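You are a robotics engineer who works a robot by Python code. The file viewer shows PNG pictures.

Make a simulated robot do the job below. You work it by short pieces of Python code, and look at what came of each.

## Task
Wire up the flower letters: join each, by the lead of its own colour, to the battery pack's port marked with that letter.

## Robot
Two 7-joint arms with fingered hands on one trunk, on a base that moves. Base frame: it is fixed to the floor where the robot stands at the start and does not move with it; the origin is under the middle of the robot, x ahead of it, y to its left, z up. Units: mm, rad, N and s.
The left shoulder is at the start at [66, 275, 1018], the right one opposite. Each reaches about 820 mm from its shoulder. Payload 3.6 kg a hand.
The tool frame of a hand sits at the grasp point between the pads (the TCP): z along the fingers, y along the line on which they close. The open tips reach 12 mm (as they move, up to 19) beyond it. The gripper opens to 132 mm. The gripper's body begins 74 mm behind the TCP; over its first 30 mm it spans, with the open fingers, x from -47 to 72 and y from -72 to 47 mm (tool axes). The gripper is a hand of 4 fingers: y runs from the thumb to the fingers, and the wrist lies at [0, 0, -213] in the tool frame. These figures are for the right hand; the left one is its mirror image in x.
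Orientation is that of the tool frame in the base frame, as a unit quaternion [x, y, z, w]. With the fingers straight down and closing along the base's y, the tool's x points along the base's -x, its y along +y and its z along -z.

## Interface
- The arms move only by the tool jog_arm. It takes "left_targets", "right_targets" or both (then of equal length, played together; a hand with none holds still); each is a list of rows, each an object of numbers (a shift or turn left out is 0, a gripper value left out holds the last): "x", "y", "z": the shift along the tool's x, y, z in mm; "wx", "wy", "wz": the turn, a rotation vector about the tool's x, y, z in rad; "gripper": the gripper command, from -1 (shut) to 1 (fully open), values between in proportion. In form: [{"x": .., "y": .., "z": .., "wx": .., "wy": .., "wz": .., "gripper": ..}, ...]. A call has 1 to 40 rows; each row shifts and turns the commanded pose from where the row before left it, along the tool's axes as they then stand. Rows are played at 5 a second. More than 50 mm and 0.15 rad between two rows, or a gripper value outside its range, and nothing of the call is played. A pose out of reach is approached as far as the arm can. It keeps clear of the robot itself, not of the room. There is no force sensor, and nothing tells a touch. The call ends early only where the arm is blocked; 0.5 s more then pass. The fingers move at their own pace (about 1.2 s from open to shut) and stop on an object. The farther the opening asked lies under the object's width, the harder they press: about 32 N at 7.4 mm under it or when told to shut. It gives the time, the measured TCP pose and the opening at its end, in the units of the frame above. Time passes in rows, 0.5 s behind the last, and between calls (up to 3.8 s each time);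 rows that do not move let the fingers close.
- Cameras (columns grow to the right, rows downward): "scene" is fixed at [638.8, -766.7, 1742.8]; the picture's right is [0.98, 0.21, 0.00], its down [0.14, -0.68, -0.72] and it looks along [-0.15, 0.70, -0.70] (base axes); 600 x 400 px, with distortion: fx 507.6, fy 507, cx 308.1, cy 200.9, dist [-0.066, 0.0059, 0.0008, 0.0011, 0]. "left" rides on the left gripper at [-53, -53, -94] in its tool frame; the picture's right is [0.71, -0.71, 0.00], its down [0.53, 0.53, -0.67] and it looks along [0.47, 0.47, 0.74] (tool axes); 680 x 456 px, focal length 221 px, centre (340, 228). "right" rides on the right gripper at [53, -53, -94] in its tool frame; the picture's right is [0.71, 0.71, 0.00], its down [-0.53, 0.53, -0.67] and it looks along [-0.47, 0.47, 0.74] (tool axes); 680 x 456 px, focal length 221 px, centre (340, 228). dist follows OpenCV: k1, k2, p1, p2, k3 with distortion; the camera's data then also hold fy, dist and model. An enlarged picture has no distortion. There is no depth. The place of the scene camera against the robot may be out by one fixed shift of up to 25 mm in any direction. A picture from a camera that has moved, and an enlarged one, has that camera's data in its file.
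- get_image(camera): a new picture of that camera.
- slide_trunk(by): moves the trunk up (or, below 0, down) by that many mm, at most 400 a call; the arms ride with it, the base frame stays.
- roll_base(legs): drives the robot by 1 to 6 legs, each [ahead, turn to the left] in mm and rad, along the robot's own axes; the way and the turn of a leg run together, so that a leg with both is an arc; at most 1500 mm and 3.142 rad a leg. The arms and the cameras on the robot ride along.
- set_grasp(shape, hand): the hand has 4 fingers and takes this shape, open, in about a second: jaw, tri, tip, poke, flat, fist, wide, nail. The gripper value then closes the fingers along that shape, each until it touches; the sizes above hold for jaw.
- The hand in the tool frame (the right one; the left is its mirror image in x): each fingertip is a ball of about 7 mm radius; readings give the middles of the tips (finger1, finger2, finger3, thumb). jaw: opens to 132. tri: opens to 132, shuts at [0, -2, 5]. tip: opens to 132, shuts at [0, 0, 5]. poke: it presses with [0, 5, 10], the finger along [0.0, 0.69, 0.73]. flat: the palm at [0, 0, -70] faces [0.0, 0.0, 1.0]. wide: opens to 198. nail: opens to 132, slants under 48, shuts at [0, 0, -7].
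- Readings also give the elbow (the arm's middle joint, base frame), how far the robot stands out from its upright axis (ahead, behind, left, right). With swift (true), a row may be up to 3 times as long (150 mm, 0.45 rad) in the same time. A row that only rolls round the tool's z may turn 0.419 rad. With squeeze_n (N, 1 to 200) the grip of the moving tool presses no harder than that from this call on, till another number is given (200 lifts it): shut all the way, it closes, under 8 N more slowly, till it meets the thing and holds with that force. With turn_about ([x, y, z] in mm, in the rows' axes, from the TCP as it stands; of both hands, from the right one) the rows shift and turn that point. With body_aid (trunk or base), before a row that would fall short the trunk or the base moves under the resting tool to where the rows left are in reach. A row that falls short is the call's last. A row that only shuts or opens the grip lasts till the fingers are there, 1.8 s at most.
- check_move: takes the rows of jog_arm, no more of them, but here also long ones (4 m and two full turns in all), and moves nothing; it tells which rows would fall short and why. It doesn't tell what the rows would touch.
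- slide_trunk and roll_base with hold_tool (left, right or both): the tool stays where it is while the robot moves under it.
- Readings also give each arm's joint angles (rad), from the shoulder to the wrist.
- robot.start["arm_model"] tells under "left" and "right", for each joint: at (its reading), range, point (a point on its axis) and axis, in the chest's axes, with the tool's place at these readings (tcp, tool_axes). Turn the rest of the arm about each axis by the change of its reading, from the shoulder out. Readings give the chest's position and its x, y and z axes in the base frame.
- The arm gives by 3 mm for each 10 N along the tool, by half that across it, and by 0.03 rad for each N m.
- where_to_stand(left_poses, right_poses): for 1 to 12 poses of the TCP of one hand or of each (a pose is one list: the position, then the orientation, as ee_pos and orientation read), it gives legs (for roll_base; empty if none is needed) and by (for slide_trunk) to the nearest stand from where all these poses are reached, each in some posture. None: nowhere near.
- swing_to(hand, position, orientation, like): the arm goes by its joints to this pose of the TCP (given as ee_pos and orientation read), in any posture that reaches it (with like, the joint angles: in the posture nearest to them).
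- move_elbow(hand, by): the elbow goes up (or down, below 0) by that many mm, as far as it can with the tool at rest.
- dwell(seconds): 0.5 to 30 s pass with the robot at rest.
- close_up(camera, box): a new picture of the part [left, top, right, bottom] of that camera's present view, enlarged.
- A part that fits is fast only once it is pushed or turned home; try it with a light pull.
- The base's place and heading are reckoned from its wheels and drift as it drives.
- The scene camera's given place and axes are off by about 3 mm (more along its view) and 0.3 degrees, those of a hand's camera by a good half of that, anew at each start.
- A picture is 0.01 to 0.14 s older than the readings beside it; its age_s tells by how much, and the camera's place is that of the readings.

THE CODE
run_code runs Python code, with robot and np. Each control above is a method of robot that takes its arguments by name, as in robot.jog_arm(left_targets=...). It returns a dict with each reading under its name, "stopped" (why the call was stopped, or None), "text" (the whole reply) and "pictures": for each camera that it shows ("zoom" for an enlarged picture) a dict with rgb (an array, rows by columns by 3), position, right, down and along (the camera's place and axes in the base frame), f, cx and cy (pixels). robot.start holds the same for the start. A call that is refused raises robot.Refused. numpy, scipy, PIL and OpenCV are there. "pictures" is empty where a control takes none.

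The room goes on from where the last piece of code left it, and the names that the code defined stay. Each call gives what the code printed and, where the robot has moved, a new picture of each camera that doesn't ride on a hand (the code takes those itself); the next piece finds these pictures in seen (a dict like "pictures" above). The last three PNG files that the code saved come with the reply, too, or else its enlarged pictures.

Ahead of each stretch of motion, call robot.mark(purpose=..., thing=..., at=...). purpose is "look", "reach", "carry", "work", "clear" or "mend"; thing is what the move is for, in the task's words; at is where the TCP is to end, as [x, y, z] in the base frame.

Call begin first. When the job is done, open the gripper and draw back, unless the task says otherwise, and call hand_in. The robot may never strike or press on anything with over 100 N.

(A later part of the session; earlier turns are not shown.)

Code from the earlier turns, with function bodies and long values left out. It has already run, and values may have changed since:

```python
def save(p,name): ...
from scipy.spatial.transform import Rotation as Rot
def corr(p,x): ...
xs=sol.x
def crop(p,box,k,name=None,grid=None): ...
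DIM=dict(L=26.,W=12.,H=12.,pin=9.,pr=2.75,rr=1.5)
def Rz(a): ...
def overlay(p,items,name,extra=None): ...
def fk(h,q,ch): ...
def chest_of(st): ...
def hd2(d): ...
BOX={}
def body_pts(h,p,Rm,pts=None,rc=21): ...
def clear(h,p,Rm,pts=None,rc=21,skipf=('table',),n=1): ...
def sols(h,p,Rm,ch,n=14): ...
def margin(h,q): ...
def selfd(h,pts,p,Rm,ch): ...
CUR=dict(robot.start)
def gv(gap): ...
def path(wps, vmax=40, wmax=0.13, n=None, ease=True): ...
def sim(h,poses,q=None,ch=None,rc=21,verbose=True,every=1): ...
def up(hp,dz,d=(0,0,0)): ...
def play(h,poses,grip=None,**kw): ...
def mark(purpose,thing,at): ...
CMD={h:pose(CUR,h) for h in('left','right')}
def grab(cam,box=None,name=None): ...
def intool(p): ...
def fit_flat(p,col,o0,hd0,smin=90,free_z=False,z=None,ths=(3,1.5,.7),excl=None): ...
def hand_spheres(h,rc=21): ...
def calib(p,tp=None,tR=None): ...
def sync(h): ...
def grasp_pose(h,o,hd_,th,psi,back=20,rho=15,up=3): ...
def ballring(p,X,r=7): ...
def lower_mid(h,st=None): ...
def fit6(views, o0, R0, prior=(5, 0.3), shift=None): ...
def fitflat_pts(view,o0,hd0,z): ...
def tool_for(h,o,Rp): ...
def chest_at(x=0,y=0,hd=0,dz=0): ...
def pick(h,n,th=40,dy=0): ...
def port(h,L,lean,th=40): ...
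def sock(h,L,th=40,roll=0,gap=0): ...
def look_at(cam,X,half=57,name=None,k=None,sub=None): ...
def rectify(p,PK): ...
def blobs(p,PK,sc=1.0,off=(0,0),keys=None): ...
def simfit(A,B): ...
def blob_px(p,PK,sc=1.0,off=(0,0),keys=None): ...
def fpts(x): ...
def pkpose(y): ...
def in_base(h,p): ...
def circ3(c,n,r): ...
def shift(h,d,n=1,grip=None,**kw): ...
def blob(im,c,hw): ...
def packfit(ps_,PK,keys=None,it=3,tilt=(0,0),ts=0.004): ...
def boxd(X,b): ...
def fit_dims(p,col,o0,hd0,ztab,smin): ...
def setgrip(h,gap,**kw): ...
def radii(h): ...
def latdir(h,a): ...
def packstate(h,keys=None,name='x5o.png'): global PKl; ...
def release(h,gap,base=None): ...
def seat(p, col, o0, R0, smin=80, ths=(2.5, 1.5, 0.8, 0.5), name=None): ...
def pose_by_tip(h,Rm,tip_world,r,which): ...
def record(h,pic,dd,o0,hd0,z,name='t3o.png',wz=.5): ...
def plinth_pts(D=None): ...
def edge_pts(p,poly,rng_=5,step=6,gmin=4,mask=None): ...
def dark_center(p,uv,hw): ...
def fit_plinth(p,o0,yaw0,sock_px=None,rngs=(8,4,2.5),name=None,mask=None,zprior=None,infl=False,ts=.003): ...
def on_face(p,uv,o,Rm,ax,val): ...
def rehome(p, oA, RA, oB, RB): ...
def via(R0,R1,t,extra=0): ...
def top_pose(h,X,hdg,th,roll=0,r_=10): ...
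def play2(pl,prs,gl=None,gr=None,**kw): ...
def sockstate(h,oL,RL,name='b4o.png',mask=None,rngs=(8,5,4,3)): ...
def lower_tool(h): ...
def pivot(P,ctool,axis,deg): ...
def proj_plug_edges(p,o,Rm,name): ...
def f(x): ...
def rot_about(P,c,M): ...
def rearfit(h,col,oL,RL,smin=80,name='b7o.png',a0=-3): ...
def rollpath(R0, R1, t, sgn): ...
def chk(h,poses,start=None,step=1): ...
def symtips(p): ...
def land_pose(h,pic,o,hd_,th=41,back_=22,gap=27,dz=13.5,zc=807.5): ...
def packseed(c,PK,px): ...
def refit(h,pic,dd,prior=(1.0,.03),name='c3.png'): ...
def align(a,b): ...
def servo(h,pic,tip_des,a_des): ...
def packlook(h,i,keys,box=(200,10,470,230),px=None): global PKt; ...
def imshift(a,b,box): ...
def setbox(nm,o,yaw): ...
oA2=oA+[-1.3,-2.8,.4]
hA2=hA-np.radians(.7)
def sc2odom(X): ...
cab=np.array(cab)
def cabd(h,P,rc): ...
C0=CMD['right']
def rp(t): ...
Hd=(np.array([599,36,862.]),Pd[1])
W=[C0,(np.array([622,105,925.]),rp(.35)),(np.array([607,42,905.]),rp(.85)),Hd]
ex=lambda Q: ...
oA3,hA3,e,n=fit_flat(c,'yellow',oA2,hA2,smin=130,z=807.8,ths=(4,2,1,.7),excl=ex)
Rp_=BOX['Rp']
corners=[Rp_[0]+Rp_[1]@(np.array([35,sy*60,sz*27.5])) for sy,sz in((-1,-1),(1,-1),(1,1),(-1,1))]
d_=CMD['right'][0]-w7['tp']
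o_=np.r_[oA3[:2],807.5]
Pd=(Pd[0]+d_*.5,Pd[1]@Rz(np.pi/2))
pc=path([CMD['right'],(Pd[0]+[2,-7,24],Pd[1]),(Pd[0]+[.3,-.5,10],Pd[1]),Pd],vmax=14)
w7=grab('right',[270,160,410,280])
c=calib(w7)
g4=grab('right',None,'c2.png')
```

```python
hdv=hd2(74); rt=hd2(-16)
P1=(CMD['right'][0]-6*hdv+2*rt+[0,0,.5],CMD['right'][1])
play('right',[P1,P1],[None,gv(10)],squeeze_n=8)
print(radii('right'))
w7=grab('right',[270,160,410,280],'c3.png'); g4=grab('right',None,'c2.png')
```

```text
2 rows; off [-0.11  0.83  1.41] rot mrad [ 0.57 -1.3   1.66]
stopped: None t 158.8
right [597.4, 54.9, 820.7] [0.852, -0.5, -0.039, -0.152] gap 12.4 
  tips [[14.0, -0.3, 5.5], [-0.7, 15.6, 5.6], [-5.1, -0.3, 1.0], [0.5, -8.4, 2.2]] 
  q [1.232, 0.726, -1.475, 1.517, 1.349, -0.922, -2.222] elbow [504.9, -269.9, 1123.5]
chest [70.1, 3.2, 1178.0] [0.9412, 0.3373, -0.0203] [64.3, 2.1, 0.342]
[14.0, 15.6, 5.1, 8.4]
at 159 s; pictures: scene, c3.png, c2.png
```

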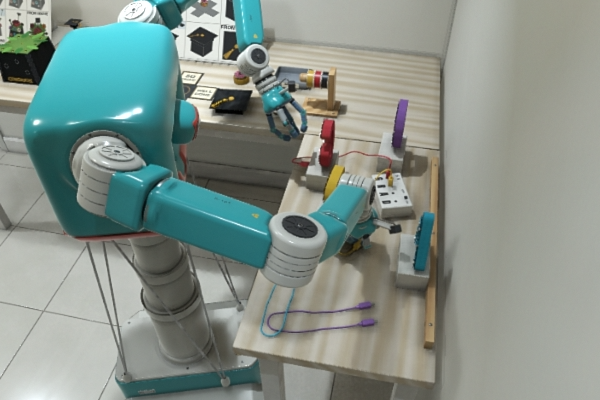

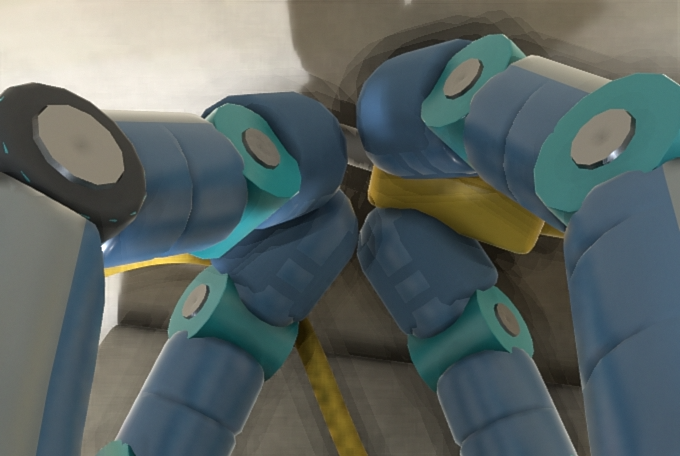

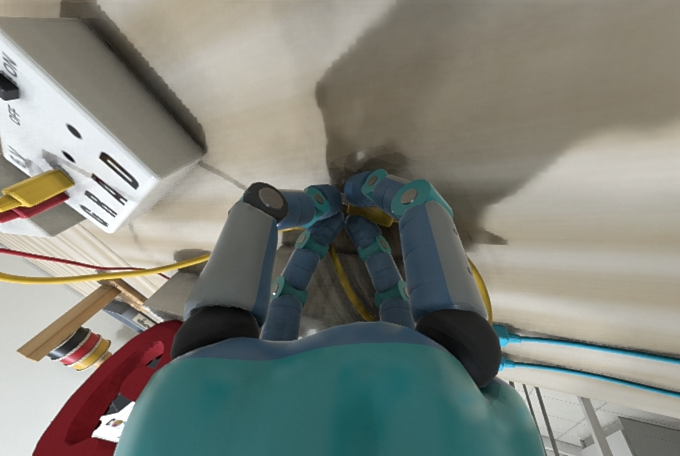

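```python
C0=CMD['right']; cc=C0[0]+C0[1]@np.array([7,7.8,5.5])
for d,rt_ in(((22,-26),-10),((18,-30),-12),((16,-34),-14)):
    P=rot_about(C0,cc,Rz(np.radians(rt_))); P=(P[0]+[d[0],d[1],2.5],P[1]); oo=np.array([599+d[0],55+d[1],807.5])
    print(d,clear('right',*P,rc=21,n=2),'regrip:',[clear('right',*grasp_pose('right',oo,np.radians(hh),41,0,back=22,rho=14.5,up=1),rc=21)[:2] for hh in(50,56,62)])
```

```text
(22, -26) [(13.2, 'Al', 'camera'), (20.1, 'Ap', 'finger')] regrip: [(9.5, 'Rp'), (15.6, 'Rp'), (22.6, 'Rp')]
(18, -30) [(19.2, 'Al', 'camera'), (22.6, 'Rp', 'finger')] regrip: [(8.1, 'Rp'), (15.1, 'Rp'), (22.5, 'Rp')]
(16, -34) [(20.8, 'Rp', 'finger'), (23.3, 'Al', 'camera')] regrip: [(9.5, 'Rp'), (16.9, 'Rp'), (24.4, 'Rp')]
at 159 s; pictures: none, as the robot has not moved
```

```python
P=rot_about(C0,cc,Rz(np.radians(-11))); P=(P[0]+[21,-33,2.0],P[1])
mark('carry','free plug of the yellow lead, away from R for a proper grip',P[0])
pc=path([C0,(C0[0]+[4,-5,2.0],via(C0[1],P[1],.15)),P],vmax=12); play('right',pc)
w7=grab('right',[270,160,410,280],'c1.png')
release('right',26)
w7=grab('right',[270,160,410,280],'c3.png'); g4=grab('right',None,'c2.png')
```

```text
6 rows; off [-0.54 -0.49  1.81] rot mrad [ 1.39  0.42 -2.07]
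stopped: None t 160.5
right [619.4, 19.9, 823.1] [0.799, -0.581, -0.025, -0.155] gap 10.5 
  tips [[15.4, -0.2, 5.9], [-0.2, 15.0, 5.8], [-11.7, 0.1, 4.3], [0.1, -11.9, 4.5]] 
  q [1.21, 0.805, -1.463, 1.543, 1.306, -0.923, -2.061] elbow [501.6, -295.3, 1132.4]
chest [70.1, 3.1, 1178.0] [0.9412, 0.3373, -0.0202] [64.3, 2.1, 0.342]
1 rows; off [-0.44 -0.09  2.11] rot mrad [ 1.44  0.11 -0.47]
stopped: None t 161.6
right [619.5, 20.3, 823.4] [0.799, -0.58, -0.025, -0.155] gap 27.4 
  tips [[18.0, 0.2, 3.6], [0.4, 17.5, 2.9], [-19.2, 0.2, 5.3], [-0.2, -20.3, 4.6]] 
  q [1.21, 0.805, -1.461, 1.543, 1.306, -0.925, -2.063] elbow [502.4, -294.1, 1130.5]
chest [70.1, 3.2, 1178.0] [0.9412, 0.3373, -0.0203] [64.3, 2.1, 0.342]
radii [18.0, 17.5, 19.2, 20.3]
radii [20.1, 20.3, 19.2, 20.3]
at 163 s; pictures: scene, c1.png, c3.png, c2.png
```

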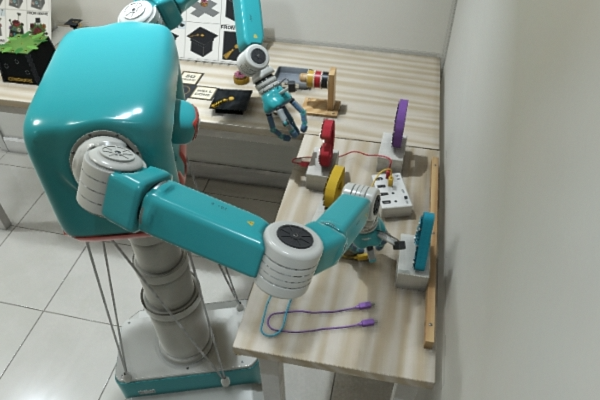

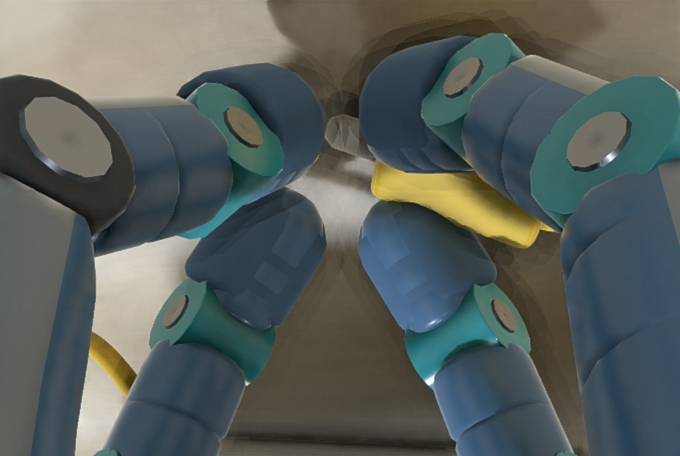

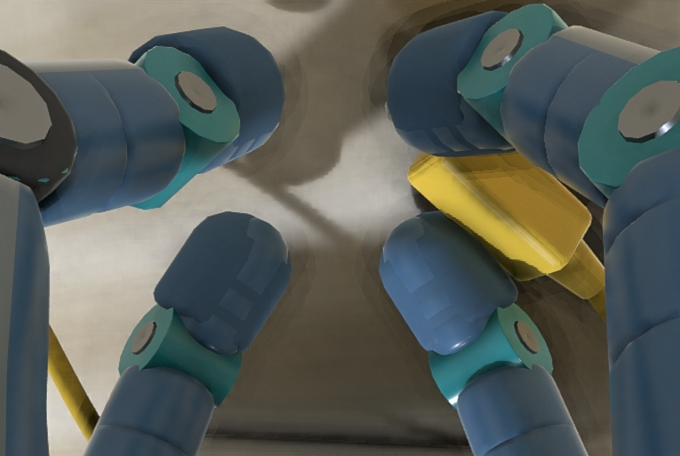

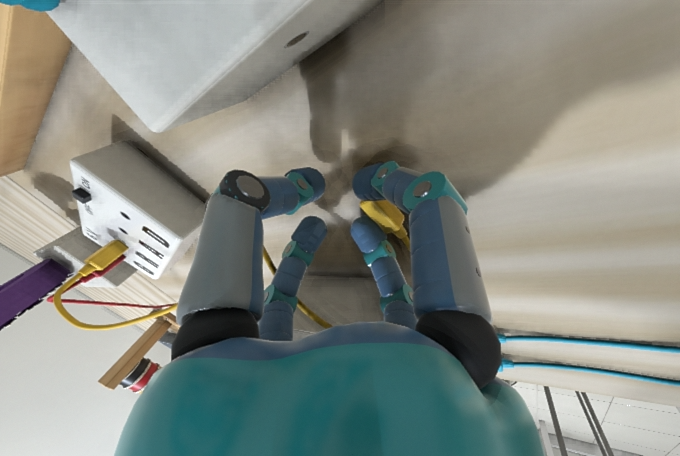

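```python
s=grab('scene',[330,232,390,272],'s1.png'); cs=corr(s,xs)
w7=grab('right',[330,170,430,255]); c=calib(w7); save(w7,'c3.png')
```

```text
at 163 s; pictures: s1.png, c3.png
```

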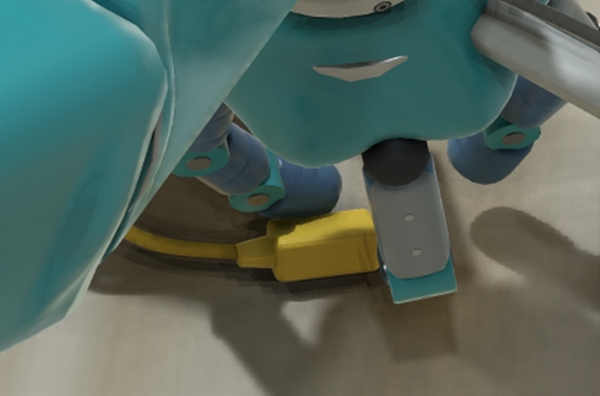

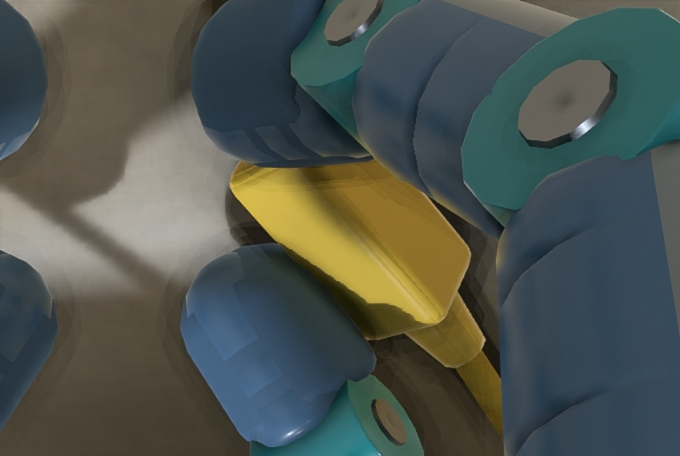

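```python
dd={'body':[(232,180),(260,215),(280,240),(470,255),(455,232),(430,202),(462,287),(380,339)],'cone':[(412,342),(440,364),(483,340),(467,303),(466,362)]}
o6,R6,e,_=fit6([(c,dd)],np.array([617,7,808.]),Rz(np.radians(22)),prior=(10,.3)); print(o6,Rot.from_matrix(R6).as_euler('ZYX',degrees=True),e)
overlay(c,[(o6,R6,DIM)],'c3.png')
o7,h7,e,n=fit_flat(cs,'yellow',np.array([618,10,807.1]),np.radians(20),smin=130,z=807.1,ths=(5,3,1.5,.7),excl=lambda Q:Q[:,0]>368); print(sc2odom(o7),np.degrees(h7),e,n); overlay(cs,[(o7,Rz(h7),DIM)],'s1.png')
for th in(35,41,48):
    print(th,[(psi,clear('right',*grasp_pose('right',np.r_[o6[:2],807.5],np.arctan2(R6[1,0],R6[0,0]),th,psi,back=21,rho=15.5,up=1),rc=22)[:2]) for psi in(0,10,15,20,25,30)])
```

```text
[617.41   7.64 804.11] [18.15  4.72 -4.59] 0.13749704604606283
[618.63   7.41 807.1 ] 19.938703217949133 0.20247245204987147 93
35 [(0, (-10.0, 'Rp')), (10, (-4.0, 'Rp')), (15, (-2.5, 'Rp')), (20, (0.2, 'Rp')), (25, (4.2, 'Rp')), (30, (8.6, 'Rp'))]
41 [(0, (-9.1, 'Rp')), (10, (-4.9, 'Rp')), (15, (-1.9, 'Rp')), (20, (0.3, 'Rp')), (25, (4.0, 'Rp')), (30, (8.2, 'Rp'))]
48 [(0, (-10.9, 'Rp')), (10, (-4.4, 'Rp')), (15, (-0.7, 'Rp')), (20, (0.8, 'Rp')), (25, (3.8, 'Rp')), (30, (7.6, 'Rp'))]
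at 163 s; pictures: c3.png, s1.png
```

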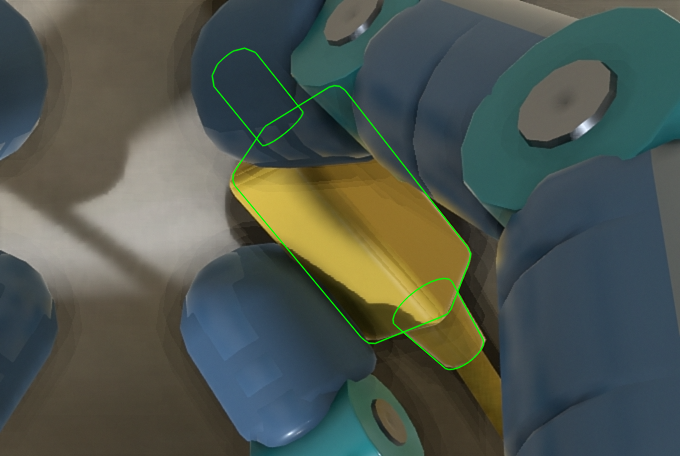

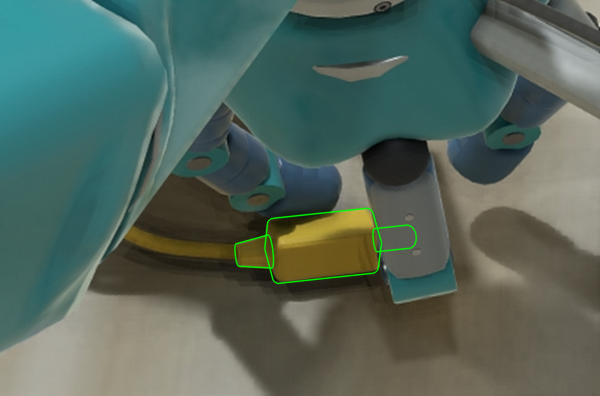

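```python
oA4=np.array([618,7.5,807.5]); hA4=np.radians(19.5)
Pg=grasp_pose('right',oA4,hA4,41,26,back=21,rho=16,up=1); Hv=up(Pg,22,(3,-2,0)); C0=CMD['right']
def rp(t): return rollpath(C0[1],Hv[1],t,-1)[0]
W=[C0,(C0[0]+[1,1,16],rp(.02)),(np.array([617,10,852.]),rp(.5)),Hv]
pc=path(W); print(len(pc),np.degrees(rollpath(C0[1],Hv[1],1,-1)[1])); sim('right',pc,rc=23,every=2); r=chk('right',pc+[Pg])
```

```text
14 -74.75596847767154
0 [620.89  21.33 836.  ] err 0.000 mar 0.93 self 255 elb [ 504. -297. 1135.] (14.3, 'Al', 'camera') [1.23, 0.82, -1.46, 1.56, 1.31, -0.93, -2.07]
2 [620.29  18.82 846.86] err 0.000 mar 0.85 self 262 elb [ 502. -312. 1143.] (17.4, 'Al', 'camera') [1.23, 0.87, -1.48, 1.66, 1.2, -0.87, -2.16]
4 [618.85  14.12 850.92] err 0.000 mar 0.76 self 258 elb [ 499. -328. 1147.] (25.5, 'Al', 'camera') [1.22, 0.92, -1.51, 1.75, 1.04, -0.8, -2.24]
6 [616.93   9.9  852.  ] err 0.000 mar 0.69 self 251 elb [ 495. -341. 1147.] (25.6, 'Rp', 'finger') [1.2, 0.96, -1.54, 1.83, 0.85, -0.74, -2.31]
8 [614.03   7.07 851.59] err 0.000 mar 0.62 self 241 elb [ 491. -351. 1142.] (14.4, 'Rp', 'finger') [1.17, 0.98, -1.56, 1.89, 0.63, -0.73, -2.35]
10 [610.13   4.81 849.72] err 0.000 mar 0.58 self 228 elb [ 486. -360. 1133.] (6.8, 'Rp', 'finger') [1.13, 1.0, -1.57, 1.94, 0.39, -0.72, -2.4]
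12 [606.51   3.46 846.53] err 0.000 mar 0.55 self 215 elb [ 482. -366. 1124.] (9.1, 'Rp', 'finger') [1.09, 1.0, -1.59, 1.96, 0.2, -0.73, -2.45]
13 [605.92   3.29 845.86] err 0.000 mar 0.55 self 213 elb [ 481. -366. 1122.] (9.8, 'Rp', 'finger') [1.08, 1.0, -1.59, 1.96, 0.17, -0.73, -2.45]
every row is in reach
right fingertips at the last pose, as now bent (base frame): [[622.0, 4.0, 833.0], [609.0, -10.0, 811.0], [588.0, 10.0, 811.0], [601.0, 23.0, 833.0]]
at 163 s; pictures: scene
```

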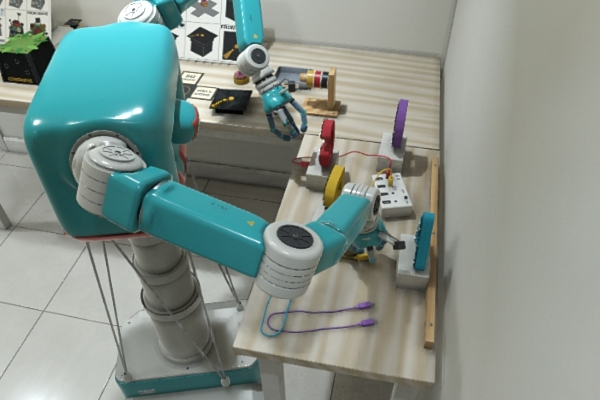

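```python
W=[C0,(C0[0]+[1,1,16],rp(.02)),(np.array([619,9,857.]),rp(.5)),Hv]
pc=path(W); mark('reach','free plug of the yellow lead',Pg[0])
play('right',pc,[None,None]+[gv(31)]*(len(pc)-2),squeeze_n=19)
g4=grab('right',None,'c2.png'); p2=grab('right',[280,165,400,270]); c=calib(p2)
oY,hY,e,n=fit_flat(c,'yellow',oA4,hA4,smin=120,z=807.5+(p2['tp'][2]-CMD['right'][0][2])*.5,ths=(5,3,1.5,.7)); print(oY,np.degrees(hY),e,n)
overlay(c,[(oY,Rz(hY),DIM)],'c3.png')
```

```text
14 rows; off [-0.32 -0.29  2.24] rot mrad [-2.2  -1.32 -3.27]
stopped: None t 165.8
right [605.6, 3.0, 848.1] [0.91, 0.003, 0.293, -0.293] gap 31.0 
  tips [[21.7, -0.1, 5.1], [-1.2, 21.6, 5.3], [-21.8, -0.1, 5.5], [0.3, -22.2, 4.8]] 
  q [1.079, 1.011, -1.58, 1.976, 0.178, -0.742, -2.464] elbow [478.3, -370.1, 1122.9]
chest [69.9, 3.2, 1178.0] [0.9412, 0.3373, -0.0201] [64.3, 2.1, 0.342]
[619.69   6.76 808.62] 16.420561406490204 0.336383548244212 180
at 166 s; pictures: scene, c2.png, c3.png
```

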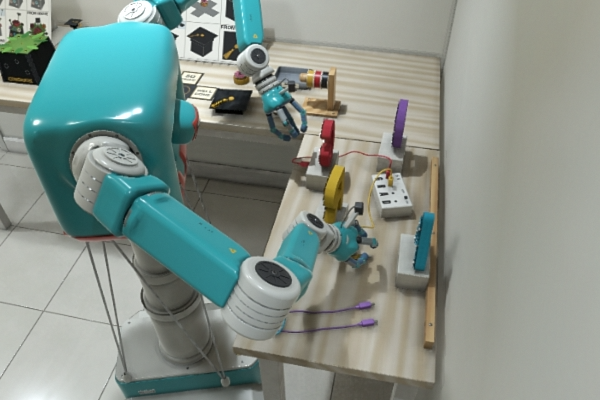

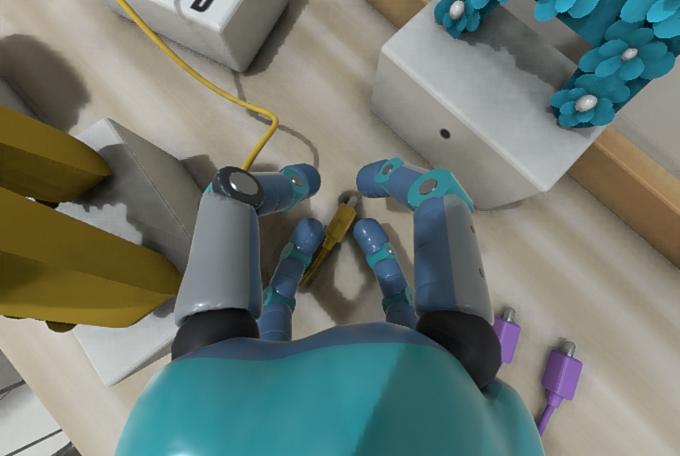

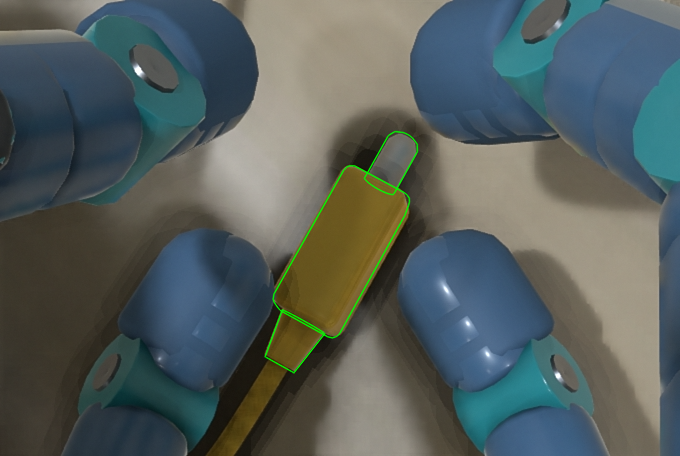

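```python
cg=calib(g4)
oR_,RR_=fit_plinth(cg,np.array([476,77.9,841.]),np.radians(-8.3),None,rngs=(8,5,3),name='cR.png',zprior=841)
oA_,RA_=fit_plinth(cg,np.array([688,-5,841.]),0.,np.array([445,133.]),rngs=(8,5,3),name='cA.png')
for psi in(18,21,24,27):
    print(psi,[(th,clear('right',*grasp_pose('right',np.r_[oY[:2],807.5],hY,th,psi,back=21,rho=15,up=1),rc=21.5)[:2]) for th in(34,41,48)])
```

```text
plinth [477.11, 79.13, 841.0] yaw -7.37 tilt [-0.2  -0.26] infl 0.00 n 40 med res 0.26
plinth [689.65, -5.36, 838.42] yaw 0.02 tilt [0.02 0.33] infl -0.00 n 65 med res 0.34
18 [(34, (-0.1, 'Rp')), (41, (0.5, 'Rp')), (48, (1.7, 'Rp'))]
21 [(34, (1.5, 'Rp')), (41, (1.8, 'Rp')), (48, (2.5, 'Rp'))]
24 [(34, (3.6, 'Rp')), (41, (3.6, 'Rp')), (48, (3.9, 'Rp'))]
27 [(34, (6.0, 'Rp')), (41, (5.8, 'Rp')), (48, (5.8, 'Rp'))]
at 166 s; pictures: cR.png, cA.png
```

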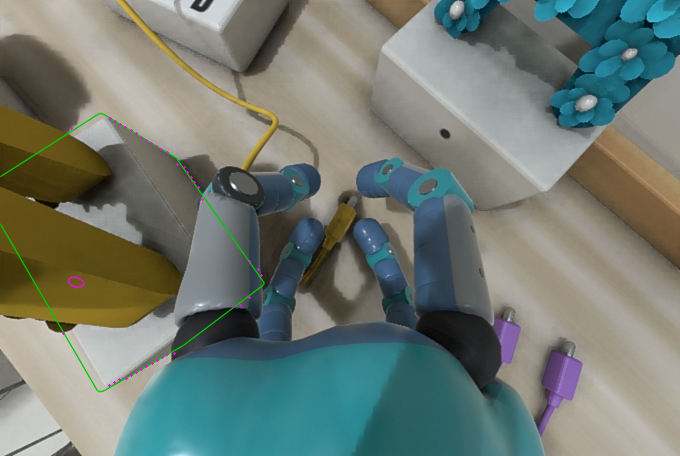

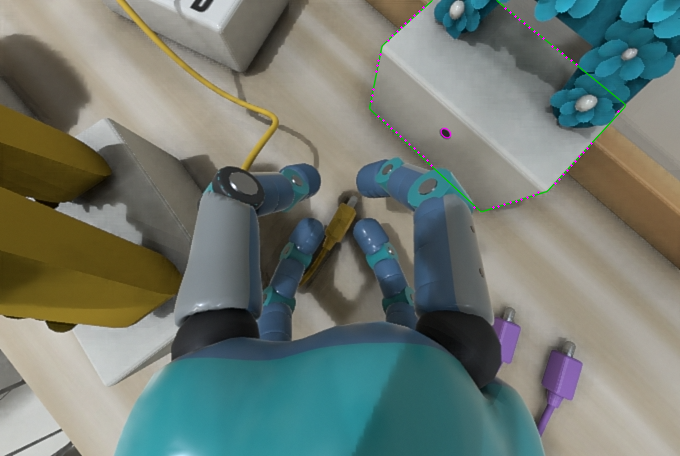

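```python
d_=CMD['right'][0]-p2['tp']; d_[2]=0
Pl=grasp_pose('right',np.r_[oY[:2],807.5],hY,41,24,back=20,rho=15.2,up=1); Pl=(np.r_[(Pl[0]+d_)[:2],821.7],Pl[1]); print(Pl[0],clear('right',*Pl,rc=21.5))
pc=[(Pl[0]+[0,0,14],Pl[1]),(Pl[0]+[0,0,5],Pl[1]),Pl]
play('right',pc,gv(29))
p3=grab('right',[280,155,400,260]); c=calib(p3)
o3,h3,e,n=fit_flat(c,'yellow',oY,hY,smin=120,z=808.5,ths=(5,3,1.5,.7)); print(o3,np.degrees(h3),e,n)
print('tips in plug frame',(np.array([p3['tp']+p3['tR']@t for t in p3['tips']])-o3)@Rz(h3))
overlay(c,[(o3,Rz(h3),DIM)],'c3.png')
```

```text
[605.54   5.41 821.7 ] (4.2, 'Rp', 'finger')
3 rows; off [-0.94 -1.81  2.4 ] rot mrad [-1.78  0.96 -3.88]
stopped: None t 166.6
right [604.6, 3.6, 824.1] [0.91, -0.038, 0.305, -0.28] gap 29.2 
  tips [[21.7, 0.4, 5.6], [-0.3, 21.1, 4.7], [-21.3, 0.0, 4.5], [0.3, -22.2, 4.8]] 
  q [1.019, 0.942, -1.56, 1.932, 0.12, -0.833, -2.396] elbow [475.4, -362.7, 1097.8]
chest [70.0, 3.2, 1178.0] [0.9412, 0.3373, -0.0202] [64.3, 2.1, 0.342]
[623.68   2.63 808.5 ] 5.264609507158493 0.2382761893339496 270
tips in plug frame [[  1.61  -2.    23.28]
 [-15.73 -13.02   1.12]
 [-32.87  11.33   1.28]
 [-16.24  23.48  24.42]]
at 167 s; pictures: scene, c3.png
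```

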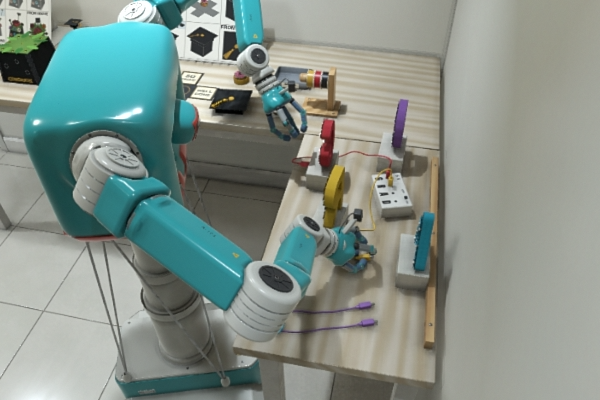

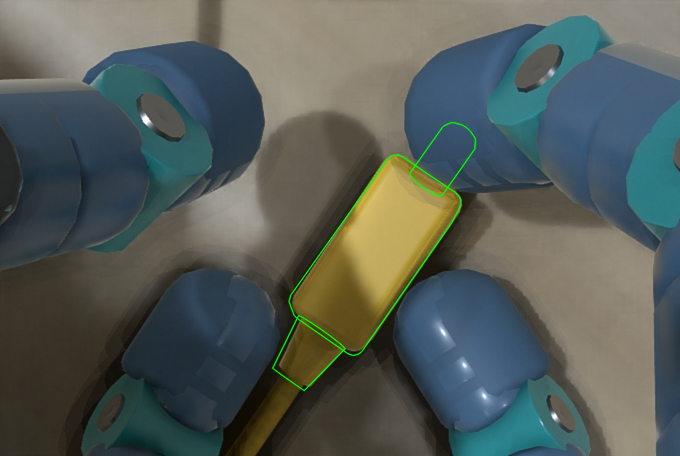

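```python
C0=CMD['right']; cc=C0[0]+C0[1]@lower_tool('right')
P=rot_about(C0,cc,Rz(np.radians(-5))); P=(P[0]+7*hd2(36),P[1]); print(clear('right',*P,rc=21.5))
play('right',[((C0[0]+P[0])/2,via(C0[1],P[1],.5)),P])
p3=grab('right',[280,155,400,260]); c=calib(p3)
o3,h3,e,n=fit_flat(c,'yellow',o3,h3+.1,smin=120,z=808.5,ths=(5,3,1.5,.7)); print(o3,np.degrees(h3),e,n)
print('tips in plug frame',(np.array([p3['tp']+p3['tR']@t for t in p3['tips']])-o3)@Rz(h3))
overlay(c,[(o3,Rz(h3),DIM)],'c3.png')
```

```text
(3.5, 'Rp', 'finger')
2 rows; off [ 0.66 -0.97  2.1 ] rot mrad [-2.33  3.42  2.41]
stopped: None t 167.4
right [612.2, 8.1, 823.8] [0.908, -0.075, 0.315, -0.267] gap 29.2 
  tips [[21.7, 0.4, 5.6], [-0.3, 21.1, 4.7], [-21.3, 0.0, 4.5], [0.3, -22.2, 4.8]] 
  q [1.018, 0.897, -1.541, 1.909, 0.136, -0.918, -2.361] elbow [481.0, -344.5, 1091.9]
chest [69.9, 3.2, 1178.0] [0.9412, 0.3373, -0.0201] [64.3, 2.1, 0.342]
[630.99   7.39 808.5 ] 9.371070111089788 0.27111506815205977 285
tips in plug frame [[  1.16  -4.03  22.93]
 [-17.71 -12.28   0.82]
 [-30.94  14.38   1.01]
 [-12.61  23.87  24.1 ]]
at 167 s; pictures: scene, c3.png
```

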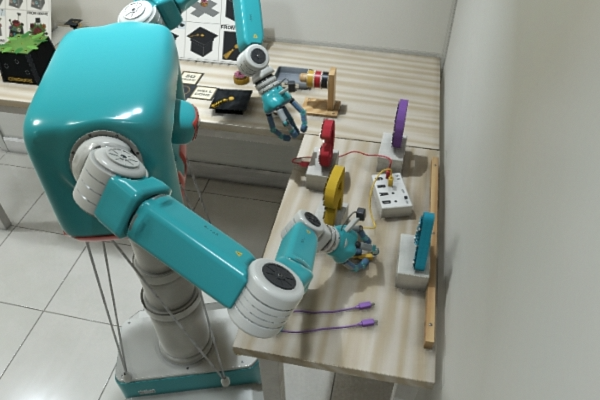

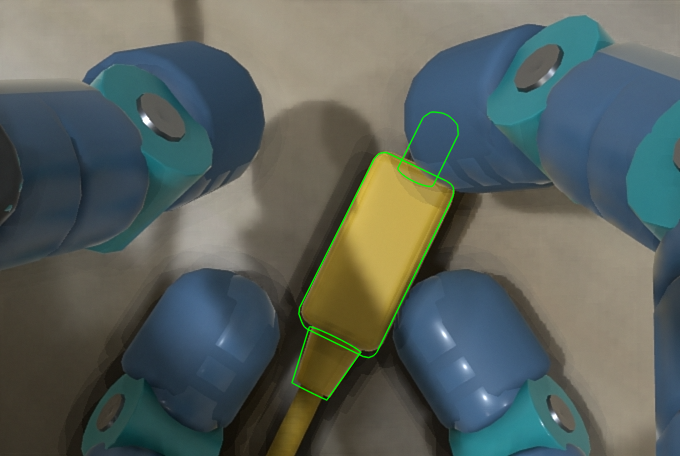

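```python
C0=CMD['right']; cc=C0[0]+C0[1]@lower_tool('right')
for yaw,d in((-6,(5,-2)),(-8,(6,-3)),(-10,(8,-4))):
    P=rot_about(C0,cc,Rz(np.radians(yaw))); P=(P[0]+[d[0],d[1],6],P[1]); print(yaw,clear('right',*P,rc=21.5,n=2),clear('right',*up(P,-6),rc=21.5))
X,rad,k=body_pts('right',*C0,None,21.5); dd_=boxd(X,BOX['Rp'])-rad; i=dd_.argmin(); print(i,X[i],rad[i])
g4=grab('right',[200,200,420,350],'c2.png'); s=grab('scene',[320,222,395,272],'s1.png')
```

```text
-6 [(3.9, 'Rp', 'finger'), (12.9, 'Rl', 'palm')] (3.9, 'Rp', 'finger')
-8 [(3.4, 'Rp', 'finger'), (11.7, 'Rl', 'palm')] (3.4, 'Rp', 'finger')
-10 [(4.0, 'Rp', 'finger'), (11.1, 'Rl', 'palm')] (3.7, 'Rp', 'finger')
24 [547.3    0.27 831.82] 10.0
at 167 s; pictures: c2.png, s1.png
```

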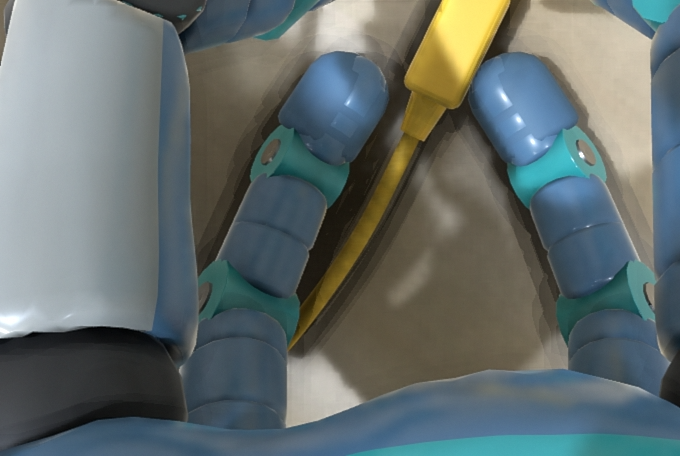

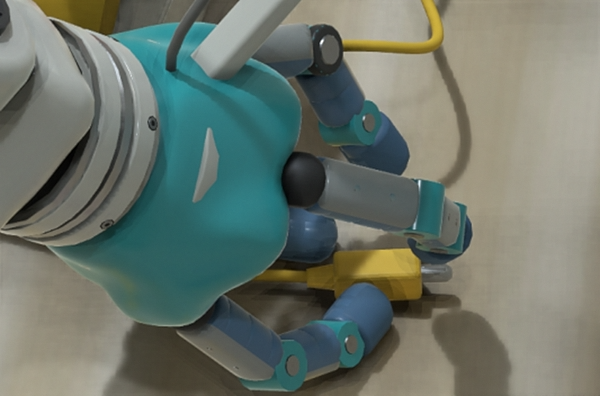

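```python
P=rot_about(C0,cc,Rz(np.radians(-7))); P=(P[0]+5*hd2(9)+1.6*hd2(-81),P[1]); print(clear('right',*P,rc=21.5))
Pm=(C0[0]+1.4*hd2(-81)+1.5*hd2(9),via(C0[1],P[1],.5))
play('right',[Pm,P])
p3=grab('right',[280,155,400,260]); c=calib(p3)
o3,h3,e,n=fit_flat(c,'yellow',o3,h3,smin=120,z=808.5,ths=(5,3,1.5,.7)); print(o3,np.degrees(h3),e,n)
print('tips in plug frame',(np.array([p3['tp']+p3['tR']@t for t in p3['tips']])-o3)@Rz(h3))
overlay(c,[(o3,Rz(h3),DIM)],'c3.png')
```

```text
(2.1, 'Rp', 'finger')
2 rows; off [-0.32 -1.8   0.1 ] rot mrad [-0.56  2.29 -3.47]
stopped: None t 168.3
right [616.8, 5.8, 821.8] [0.901, -0.133, 0.332, -0.247] gap 29.2 
  tips [[21.7, 0.4, 5.6], [-0.3, 21.1, 4.7], [-21.3, 0.0, 4.5], [0.3, -22.2, 4.8]] 
  q [1.004, 0.853, -1.515, 1.899, 0.141, -1.049, -2.299] elbow [481.6, -334.7, 1081.1]
chest [70.0, 3.1, 1178.0] [0.9412, 0.3373, -0.0202] [64.3, 2.1, 0.342]
[631.22   7.35 808.5 ] 9.875009674848965 0.2593125417735718 281
tips in plug frame [[  3.85  -9.45  20.95]
 [-15.93 -15.03  -1.2 ]
 [-25.4   13.2   -1.  ]
 [ -5.98  20.07  22.14]]
at 168 s; pictures: scene, c3.png
```

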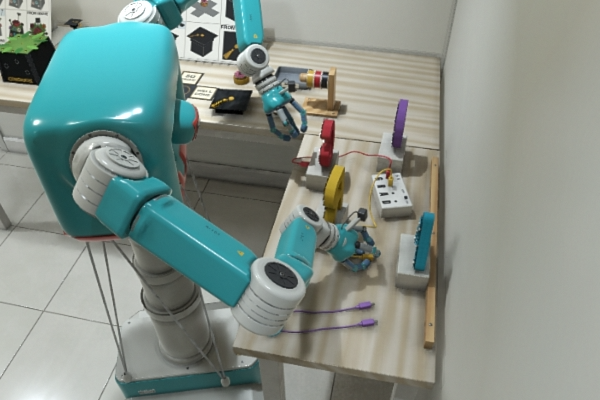

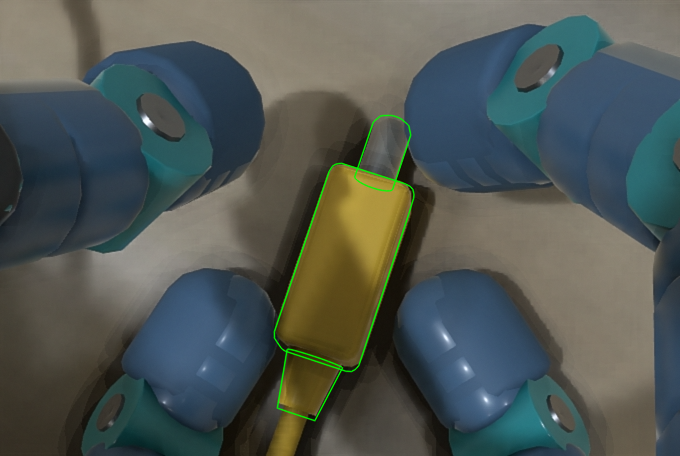

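```python
play('right',[CMD['right']],-1,squeeze_n=19)
print(radii('right'))
g2=grab('right',[280,155,400,260],'c2.png'); g1=crop(g2,(260,70,440,430),3,'c3.png')
```

```text
1 rows; off [-0.52 -2.    0.9 ] rot mrad [-1.22  1.8  -1.67]
stopped: None t 170.4
right [616.6, 5.6, 822.6] [0.901, -0.132, 0.332, -0.247] gap 0.0 
  tips [[5.7, 0.7, 9.0], [-0.2, 14.7, 5.6], [-12.5, -0.1, 3.6], [-0.1, -2.2, 6.6]] 
  q [1.004, 0.852, -1.515, 1.897, 0.143, -1.049, -2.299] elbow [482.4, -332.3, 1081.9]
chest [70.0, 3.2, 1178.0] [0.9412, 0.3373, -0.0202] [64.3, 2.1, 0.342]
[5.7, 14.7, 12.5, 2.2]
at 170 s; pictures: scene, c2.png, c3.png
```

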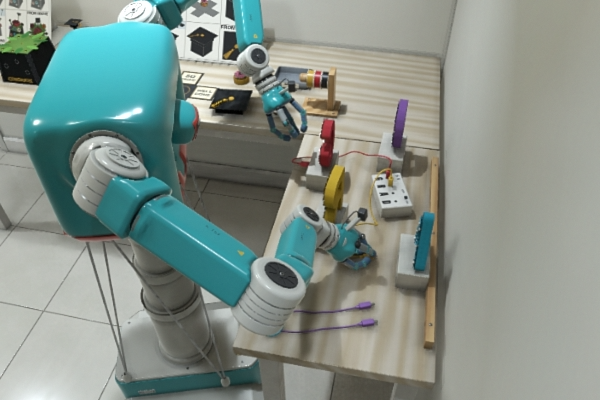

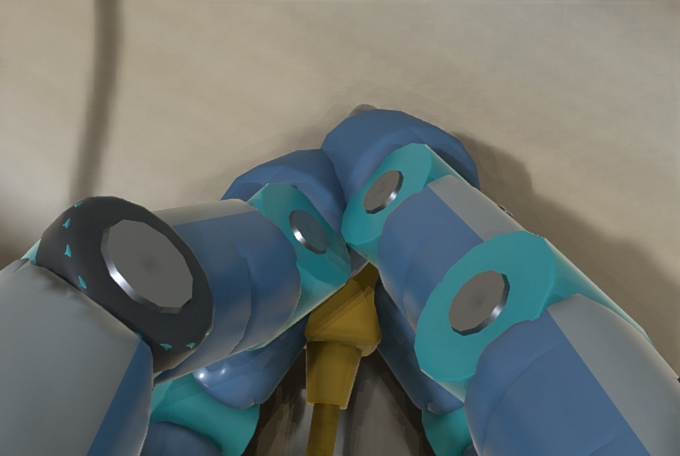

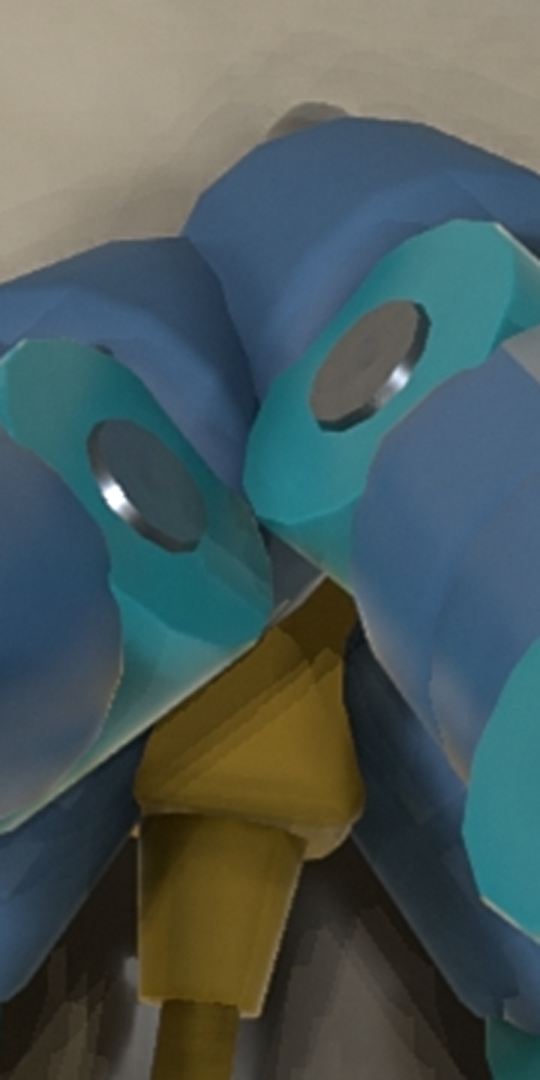

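```python
play('right',[CMD['right']],gv(6),squeeze_n=19)
print(radii('right'))
g2=grab('right',[280,155,400,260],'c2.png'); g1=crop(g2,(260,70,440,430),3,'c3.png')
```

```text
1 rows; off [-0.42 -2.2   1.  ] rot mrad [-1.22  1.8  -1.67]
stopped: None t 171.8
right [616.7, 5.4, 822.7] [0.901, -0.132, 0.332, -0.247] gap 5.9 
  tips [[9.7, -0.6, 4.5], [0.7, 14.3, 7.3], [-14.0, 0.0, 6.6], [-0.2, -9.2, 5.6]] 
  q [1.004, 0.853, -1.515, 1.897, 0.143, -1.049, -2.299] elbow [482.4, -332.3, 1081.9]
chest [70.0, 3.2, 1178.0] [0.9412, 0.3373, -0.0202] [64.3, 2.1, 0.342]
[9.7, 14.3, 14.0, 9.2]
at 172 s; pictures: scene, c2.png, c3.png
```

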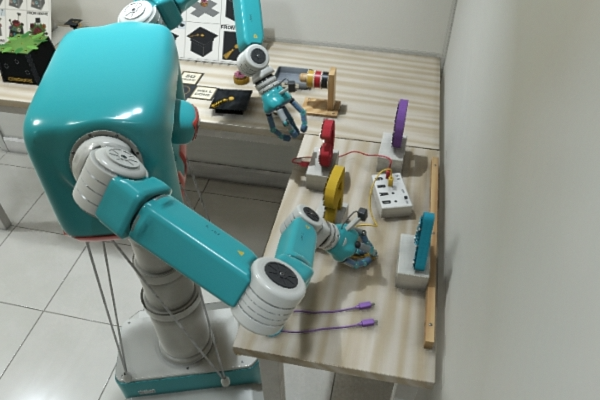

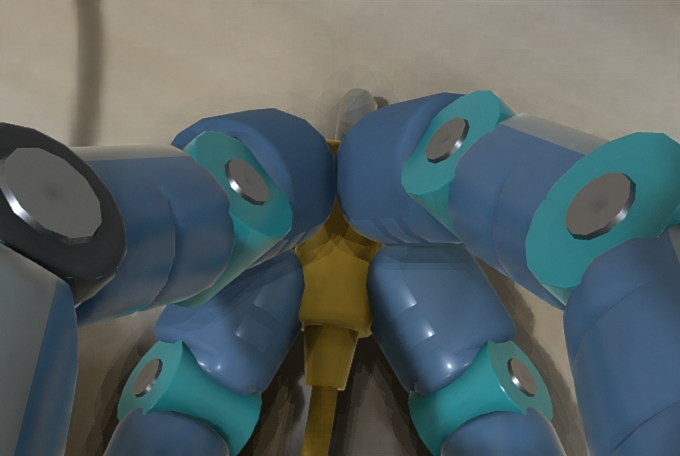

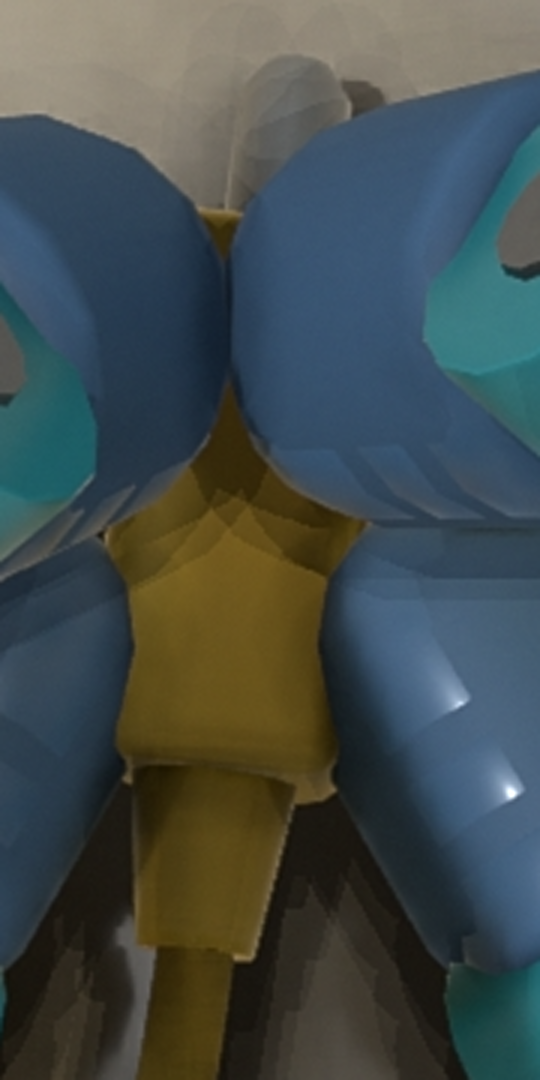

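```python
dd={'pin':[(227,200),(231,150),(238,105),(298,55),(349,100)],'body':[(205,209),(235,212)],'cone':[(133,800),(135,870),(138,935),(291,800),(271,875),(253,950),(145,947),(245,960)]}
record('right',g1,dd,o3+[2,3,0],h3+.25,808.,name='c3.png',wz=.6)
o5,R5,e,_=fit6([(calib(g1),dd)],o3+[2,3,0],Rz(h3+.25),prior=(20,.3)); print(o5,Rot.from_matrix(R5).as_euler('ZYX',degrees=True),e)
s=grab('scene',[320,170,440,280],'s1.png'); g4=grab('right',None,'c2.png')
```

```text
plane [634.15  11.86 808.  ] 21.600212302857816 0.17384933412479064
size  [634.52  12.11 805.33] [21.64  0.91  0.09] 0.11492699533932015
[ 1.82  1.8  24.8 ] tips in plug frame [[ -9.99  -5.07  18.83]
 [-18.44 -10.27   4.26]
 [-21.55  10.01   4.5 ]
 [-11.3    7.94  17.41]]
[634.4   12.07 805.53] [21.76  4.39 -6.25] 0.07898806004760069
at 172 s; pictures: c3.png, s1.png, c2.png
```

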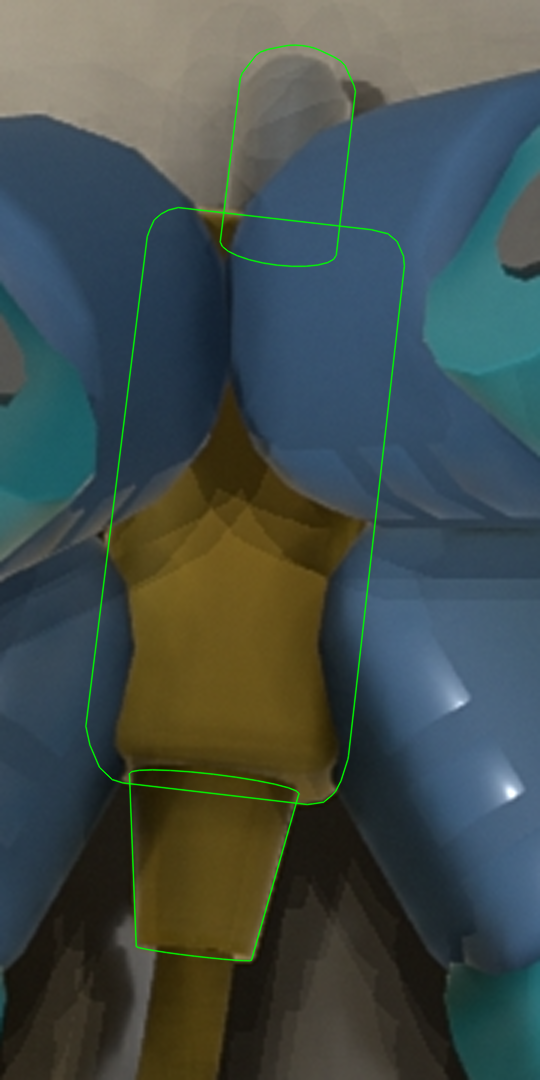

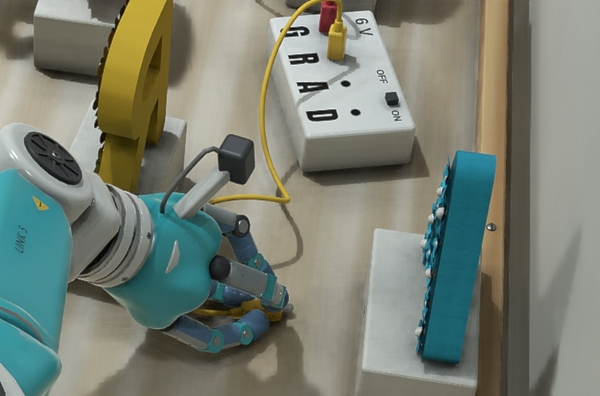

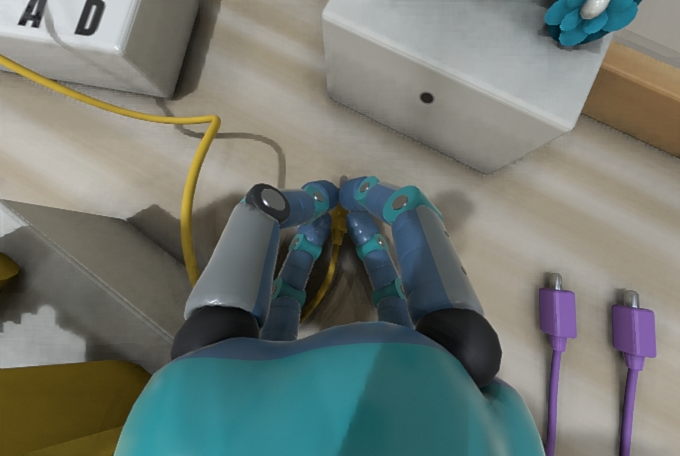

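```python
oR=np.array([476,78.3,839.3]); RR=Rz(np.radians(-7.8)); setbox('R',oR,-7.8); setbox('A',np.array([689,-5.3,839.]),0)
Sk=tool_for('right',oR,RR); Sh=tool_for('right',oR-25*RR[:,0],RR); print(Sk[0],clear('right',*Sk,rc=14,n=3))
XtR=oR+45.5*RR[:,0]+[0,0,147]
def chest_base(x,y,hd,dz=180): return chest_at(x,y,np.radians(hd),dz)
print(chest_base(64,2,19.6)[0],chest_of(CUR)[0])
def allsol(h,P,ch,n=24):
    out=[]
    for q in sols(h,*P,ch,n):
        pts=fk(h,q,ch)[2]; out.append((min(margin(h,q)*100,selfd(h,pts,*P,ch)),q,pts[3],selfd(h,pts,*P,ch)))
    return sorted(out,key=lambda t:-t[0])
for (x,y,hd) in [(64,2,19.6),(7,-18,19.6),(-40,-35,19.6),(-87,-52,19.6),(-35,-20,5),(-70,-25,0)]:
    ch=chest_base(x,y,hd); print('base',x,y,hd)
    A_=[s_ for s_ in allsol('right',Sh,ch,40) if s_[1][5]<0 and s_[1][6]<0]
    for s_ in A_[:2]: print('   R',round(s_[0]),s_[1],s_[2].round(),round(s_[3]))
    b=allsol('left',top_pose('left',XtR,-45,60),ch,10)
    if b: print('   L',round(b[0][0]),b[0][1],b[0][2].round())
```

```text
[457.36  81.22 855.6 ] [(0.2, 'Rp', 'finger'), (25.8, 'Rl', 'finger'), (82.4, 'table', 'palm')]
[  68.24    3.51 1178.  ] [  70.     3.2 1178. ]
base 64 2 19.6
   R 36 [ 1.69  0.06 -2.    1.9   0.92 -1.65 -1.18] [ 442.  -47. 1187.] 66
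   R 27 [ 2.01 -0.13 -2.19  1.89  1.14 -1.3  -0.97] [ 379.    8. 1253.] 66
   L 87 [ 1.73  0.46 -1.52  1.62 -1.63  0.85 -0.33] [ 302.  387. 1249.]
base 7 -18 19.6
   R 49 [ 1.75  0.09 -2.06  1.76  0.94 -1.45 -1.28] [ 388.  -71. 1208.] 127
   R 37 [ 1.9  -0.   -2.19  1.76  1.06 -1.29 -1.18] [ 359.  -42. 1239.] 127
   L 77 [ 1.55  0.37 -1.28  1.35 -1.67  1.04 -0.62] [ 252.  358. 1190.]
base -40 -35 19.6
   R 56 [ 1.67  0.15 -2.01  1.62  0.88 -1.42 -1.47] [ 356. -109. 1191.] 176
   R 49 [ 1.74  0.12 -2.08  1.61  0.94 -1.35 -1.41] [ 347.  -95. 1207.] 174
   L 71 [ 1.69  0.31 -1.51  1.05 -1.32  0.89 -0.88] [ 213.  309. 1224.]
base -87 -52 19.6
   R 53 [ 1.45  0.23 -1.76  1.44  0.67 -1.48 -1.78] [ 322. -162. 1134.] 185
   R 42 [ 1.26  0.24 -1.53  1.44  0.45 -1.59 -1.96] [ 317. -184. 1084.] 179
   L 47 [ 1.55  0.07 -0.98  0.57  1.46 -1.16  1.95] [ 174.  235. 1174.]
base -35 -20 5
   R 41 [ 1.24  0.03 -1.51  1.43  0.35 -1.6  -2.07] [ 299. -192. 1064.] 151
   R 39 [ 1.16  0.02 -1.43  1.43  0.26 -1.62 -2.15] [ 291. -197. 1044.] 143
   L 63 [ 1.18  0.5  -0.8   1.49 -2.03  1.38 -0.61] [ 268.  356. 1103.]
base -70 -25 0
   R 31 [ 1.5  -0.09 -1.74  1.19  0.64 -1.3  -1.98] [ 249. -171. 1124.] 150
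   R 29 [ 1.13 -0.11 -1.31  1.18  0.17 -1.46 -2.34] [ 221. -195. 1034.] 124
   L 46 [ 1.05  0.43 -0.51  1.44  0.93 -1.55  2.38] [ 251.  318. 1063.]
at 172 s; pictures: none, as the robot has not moved
```

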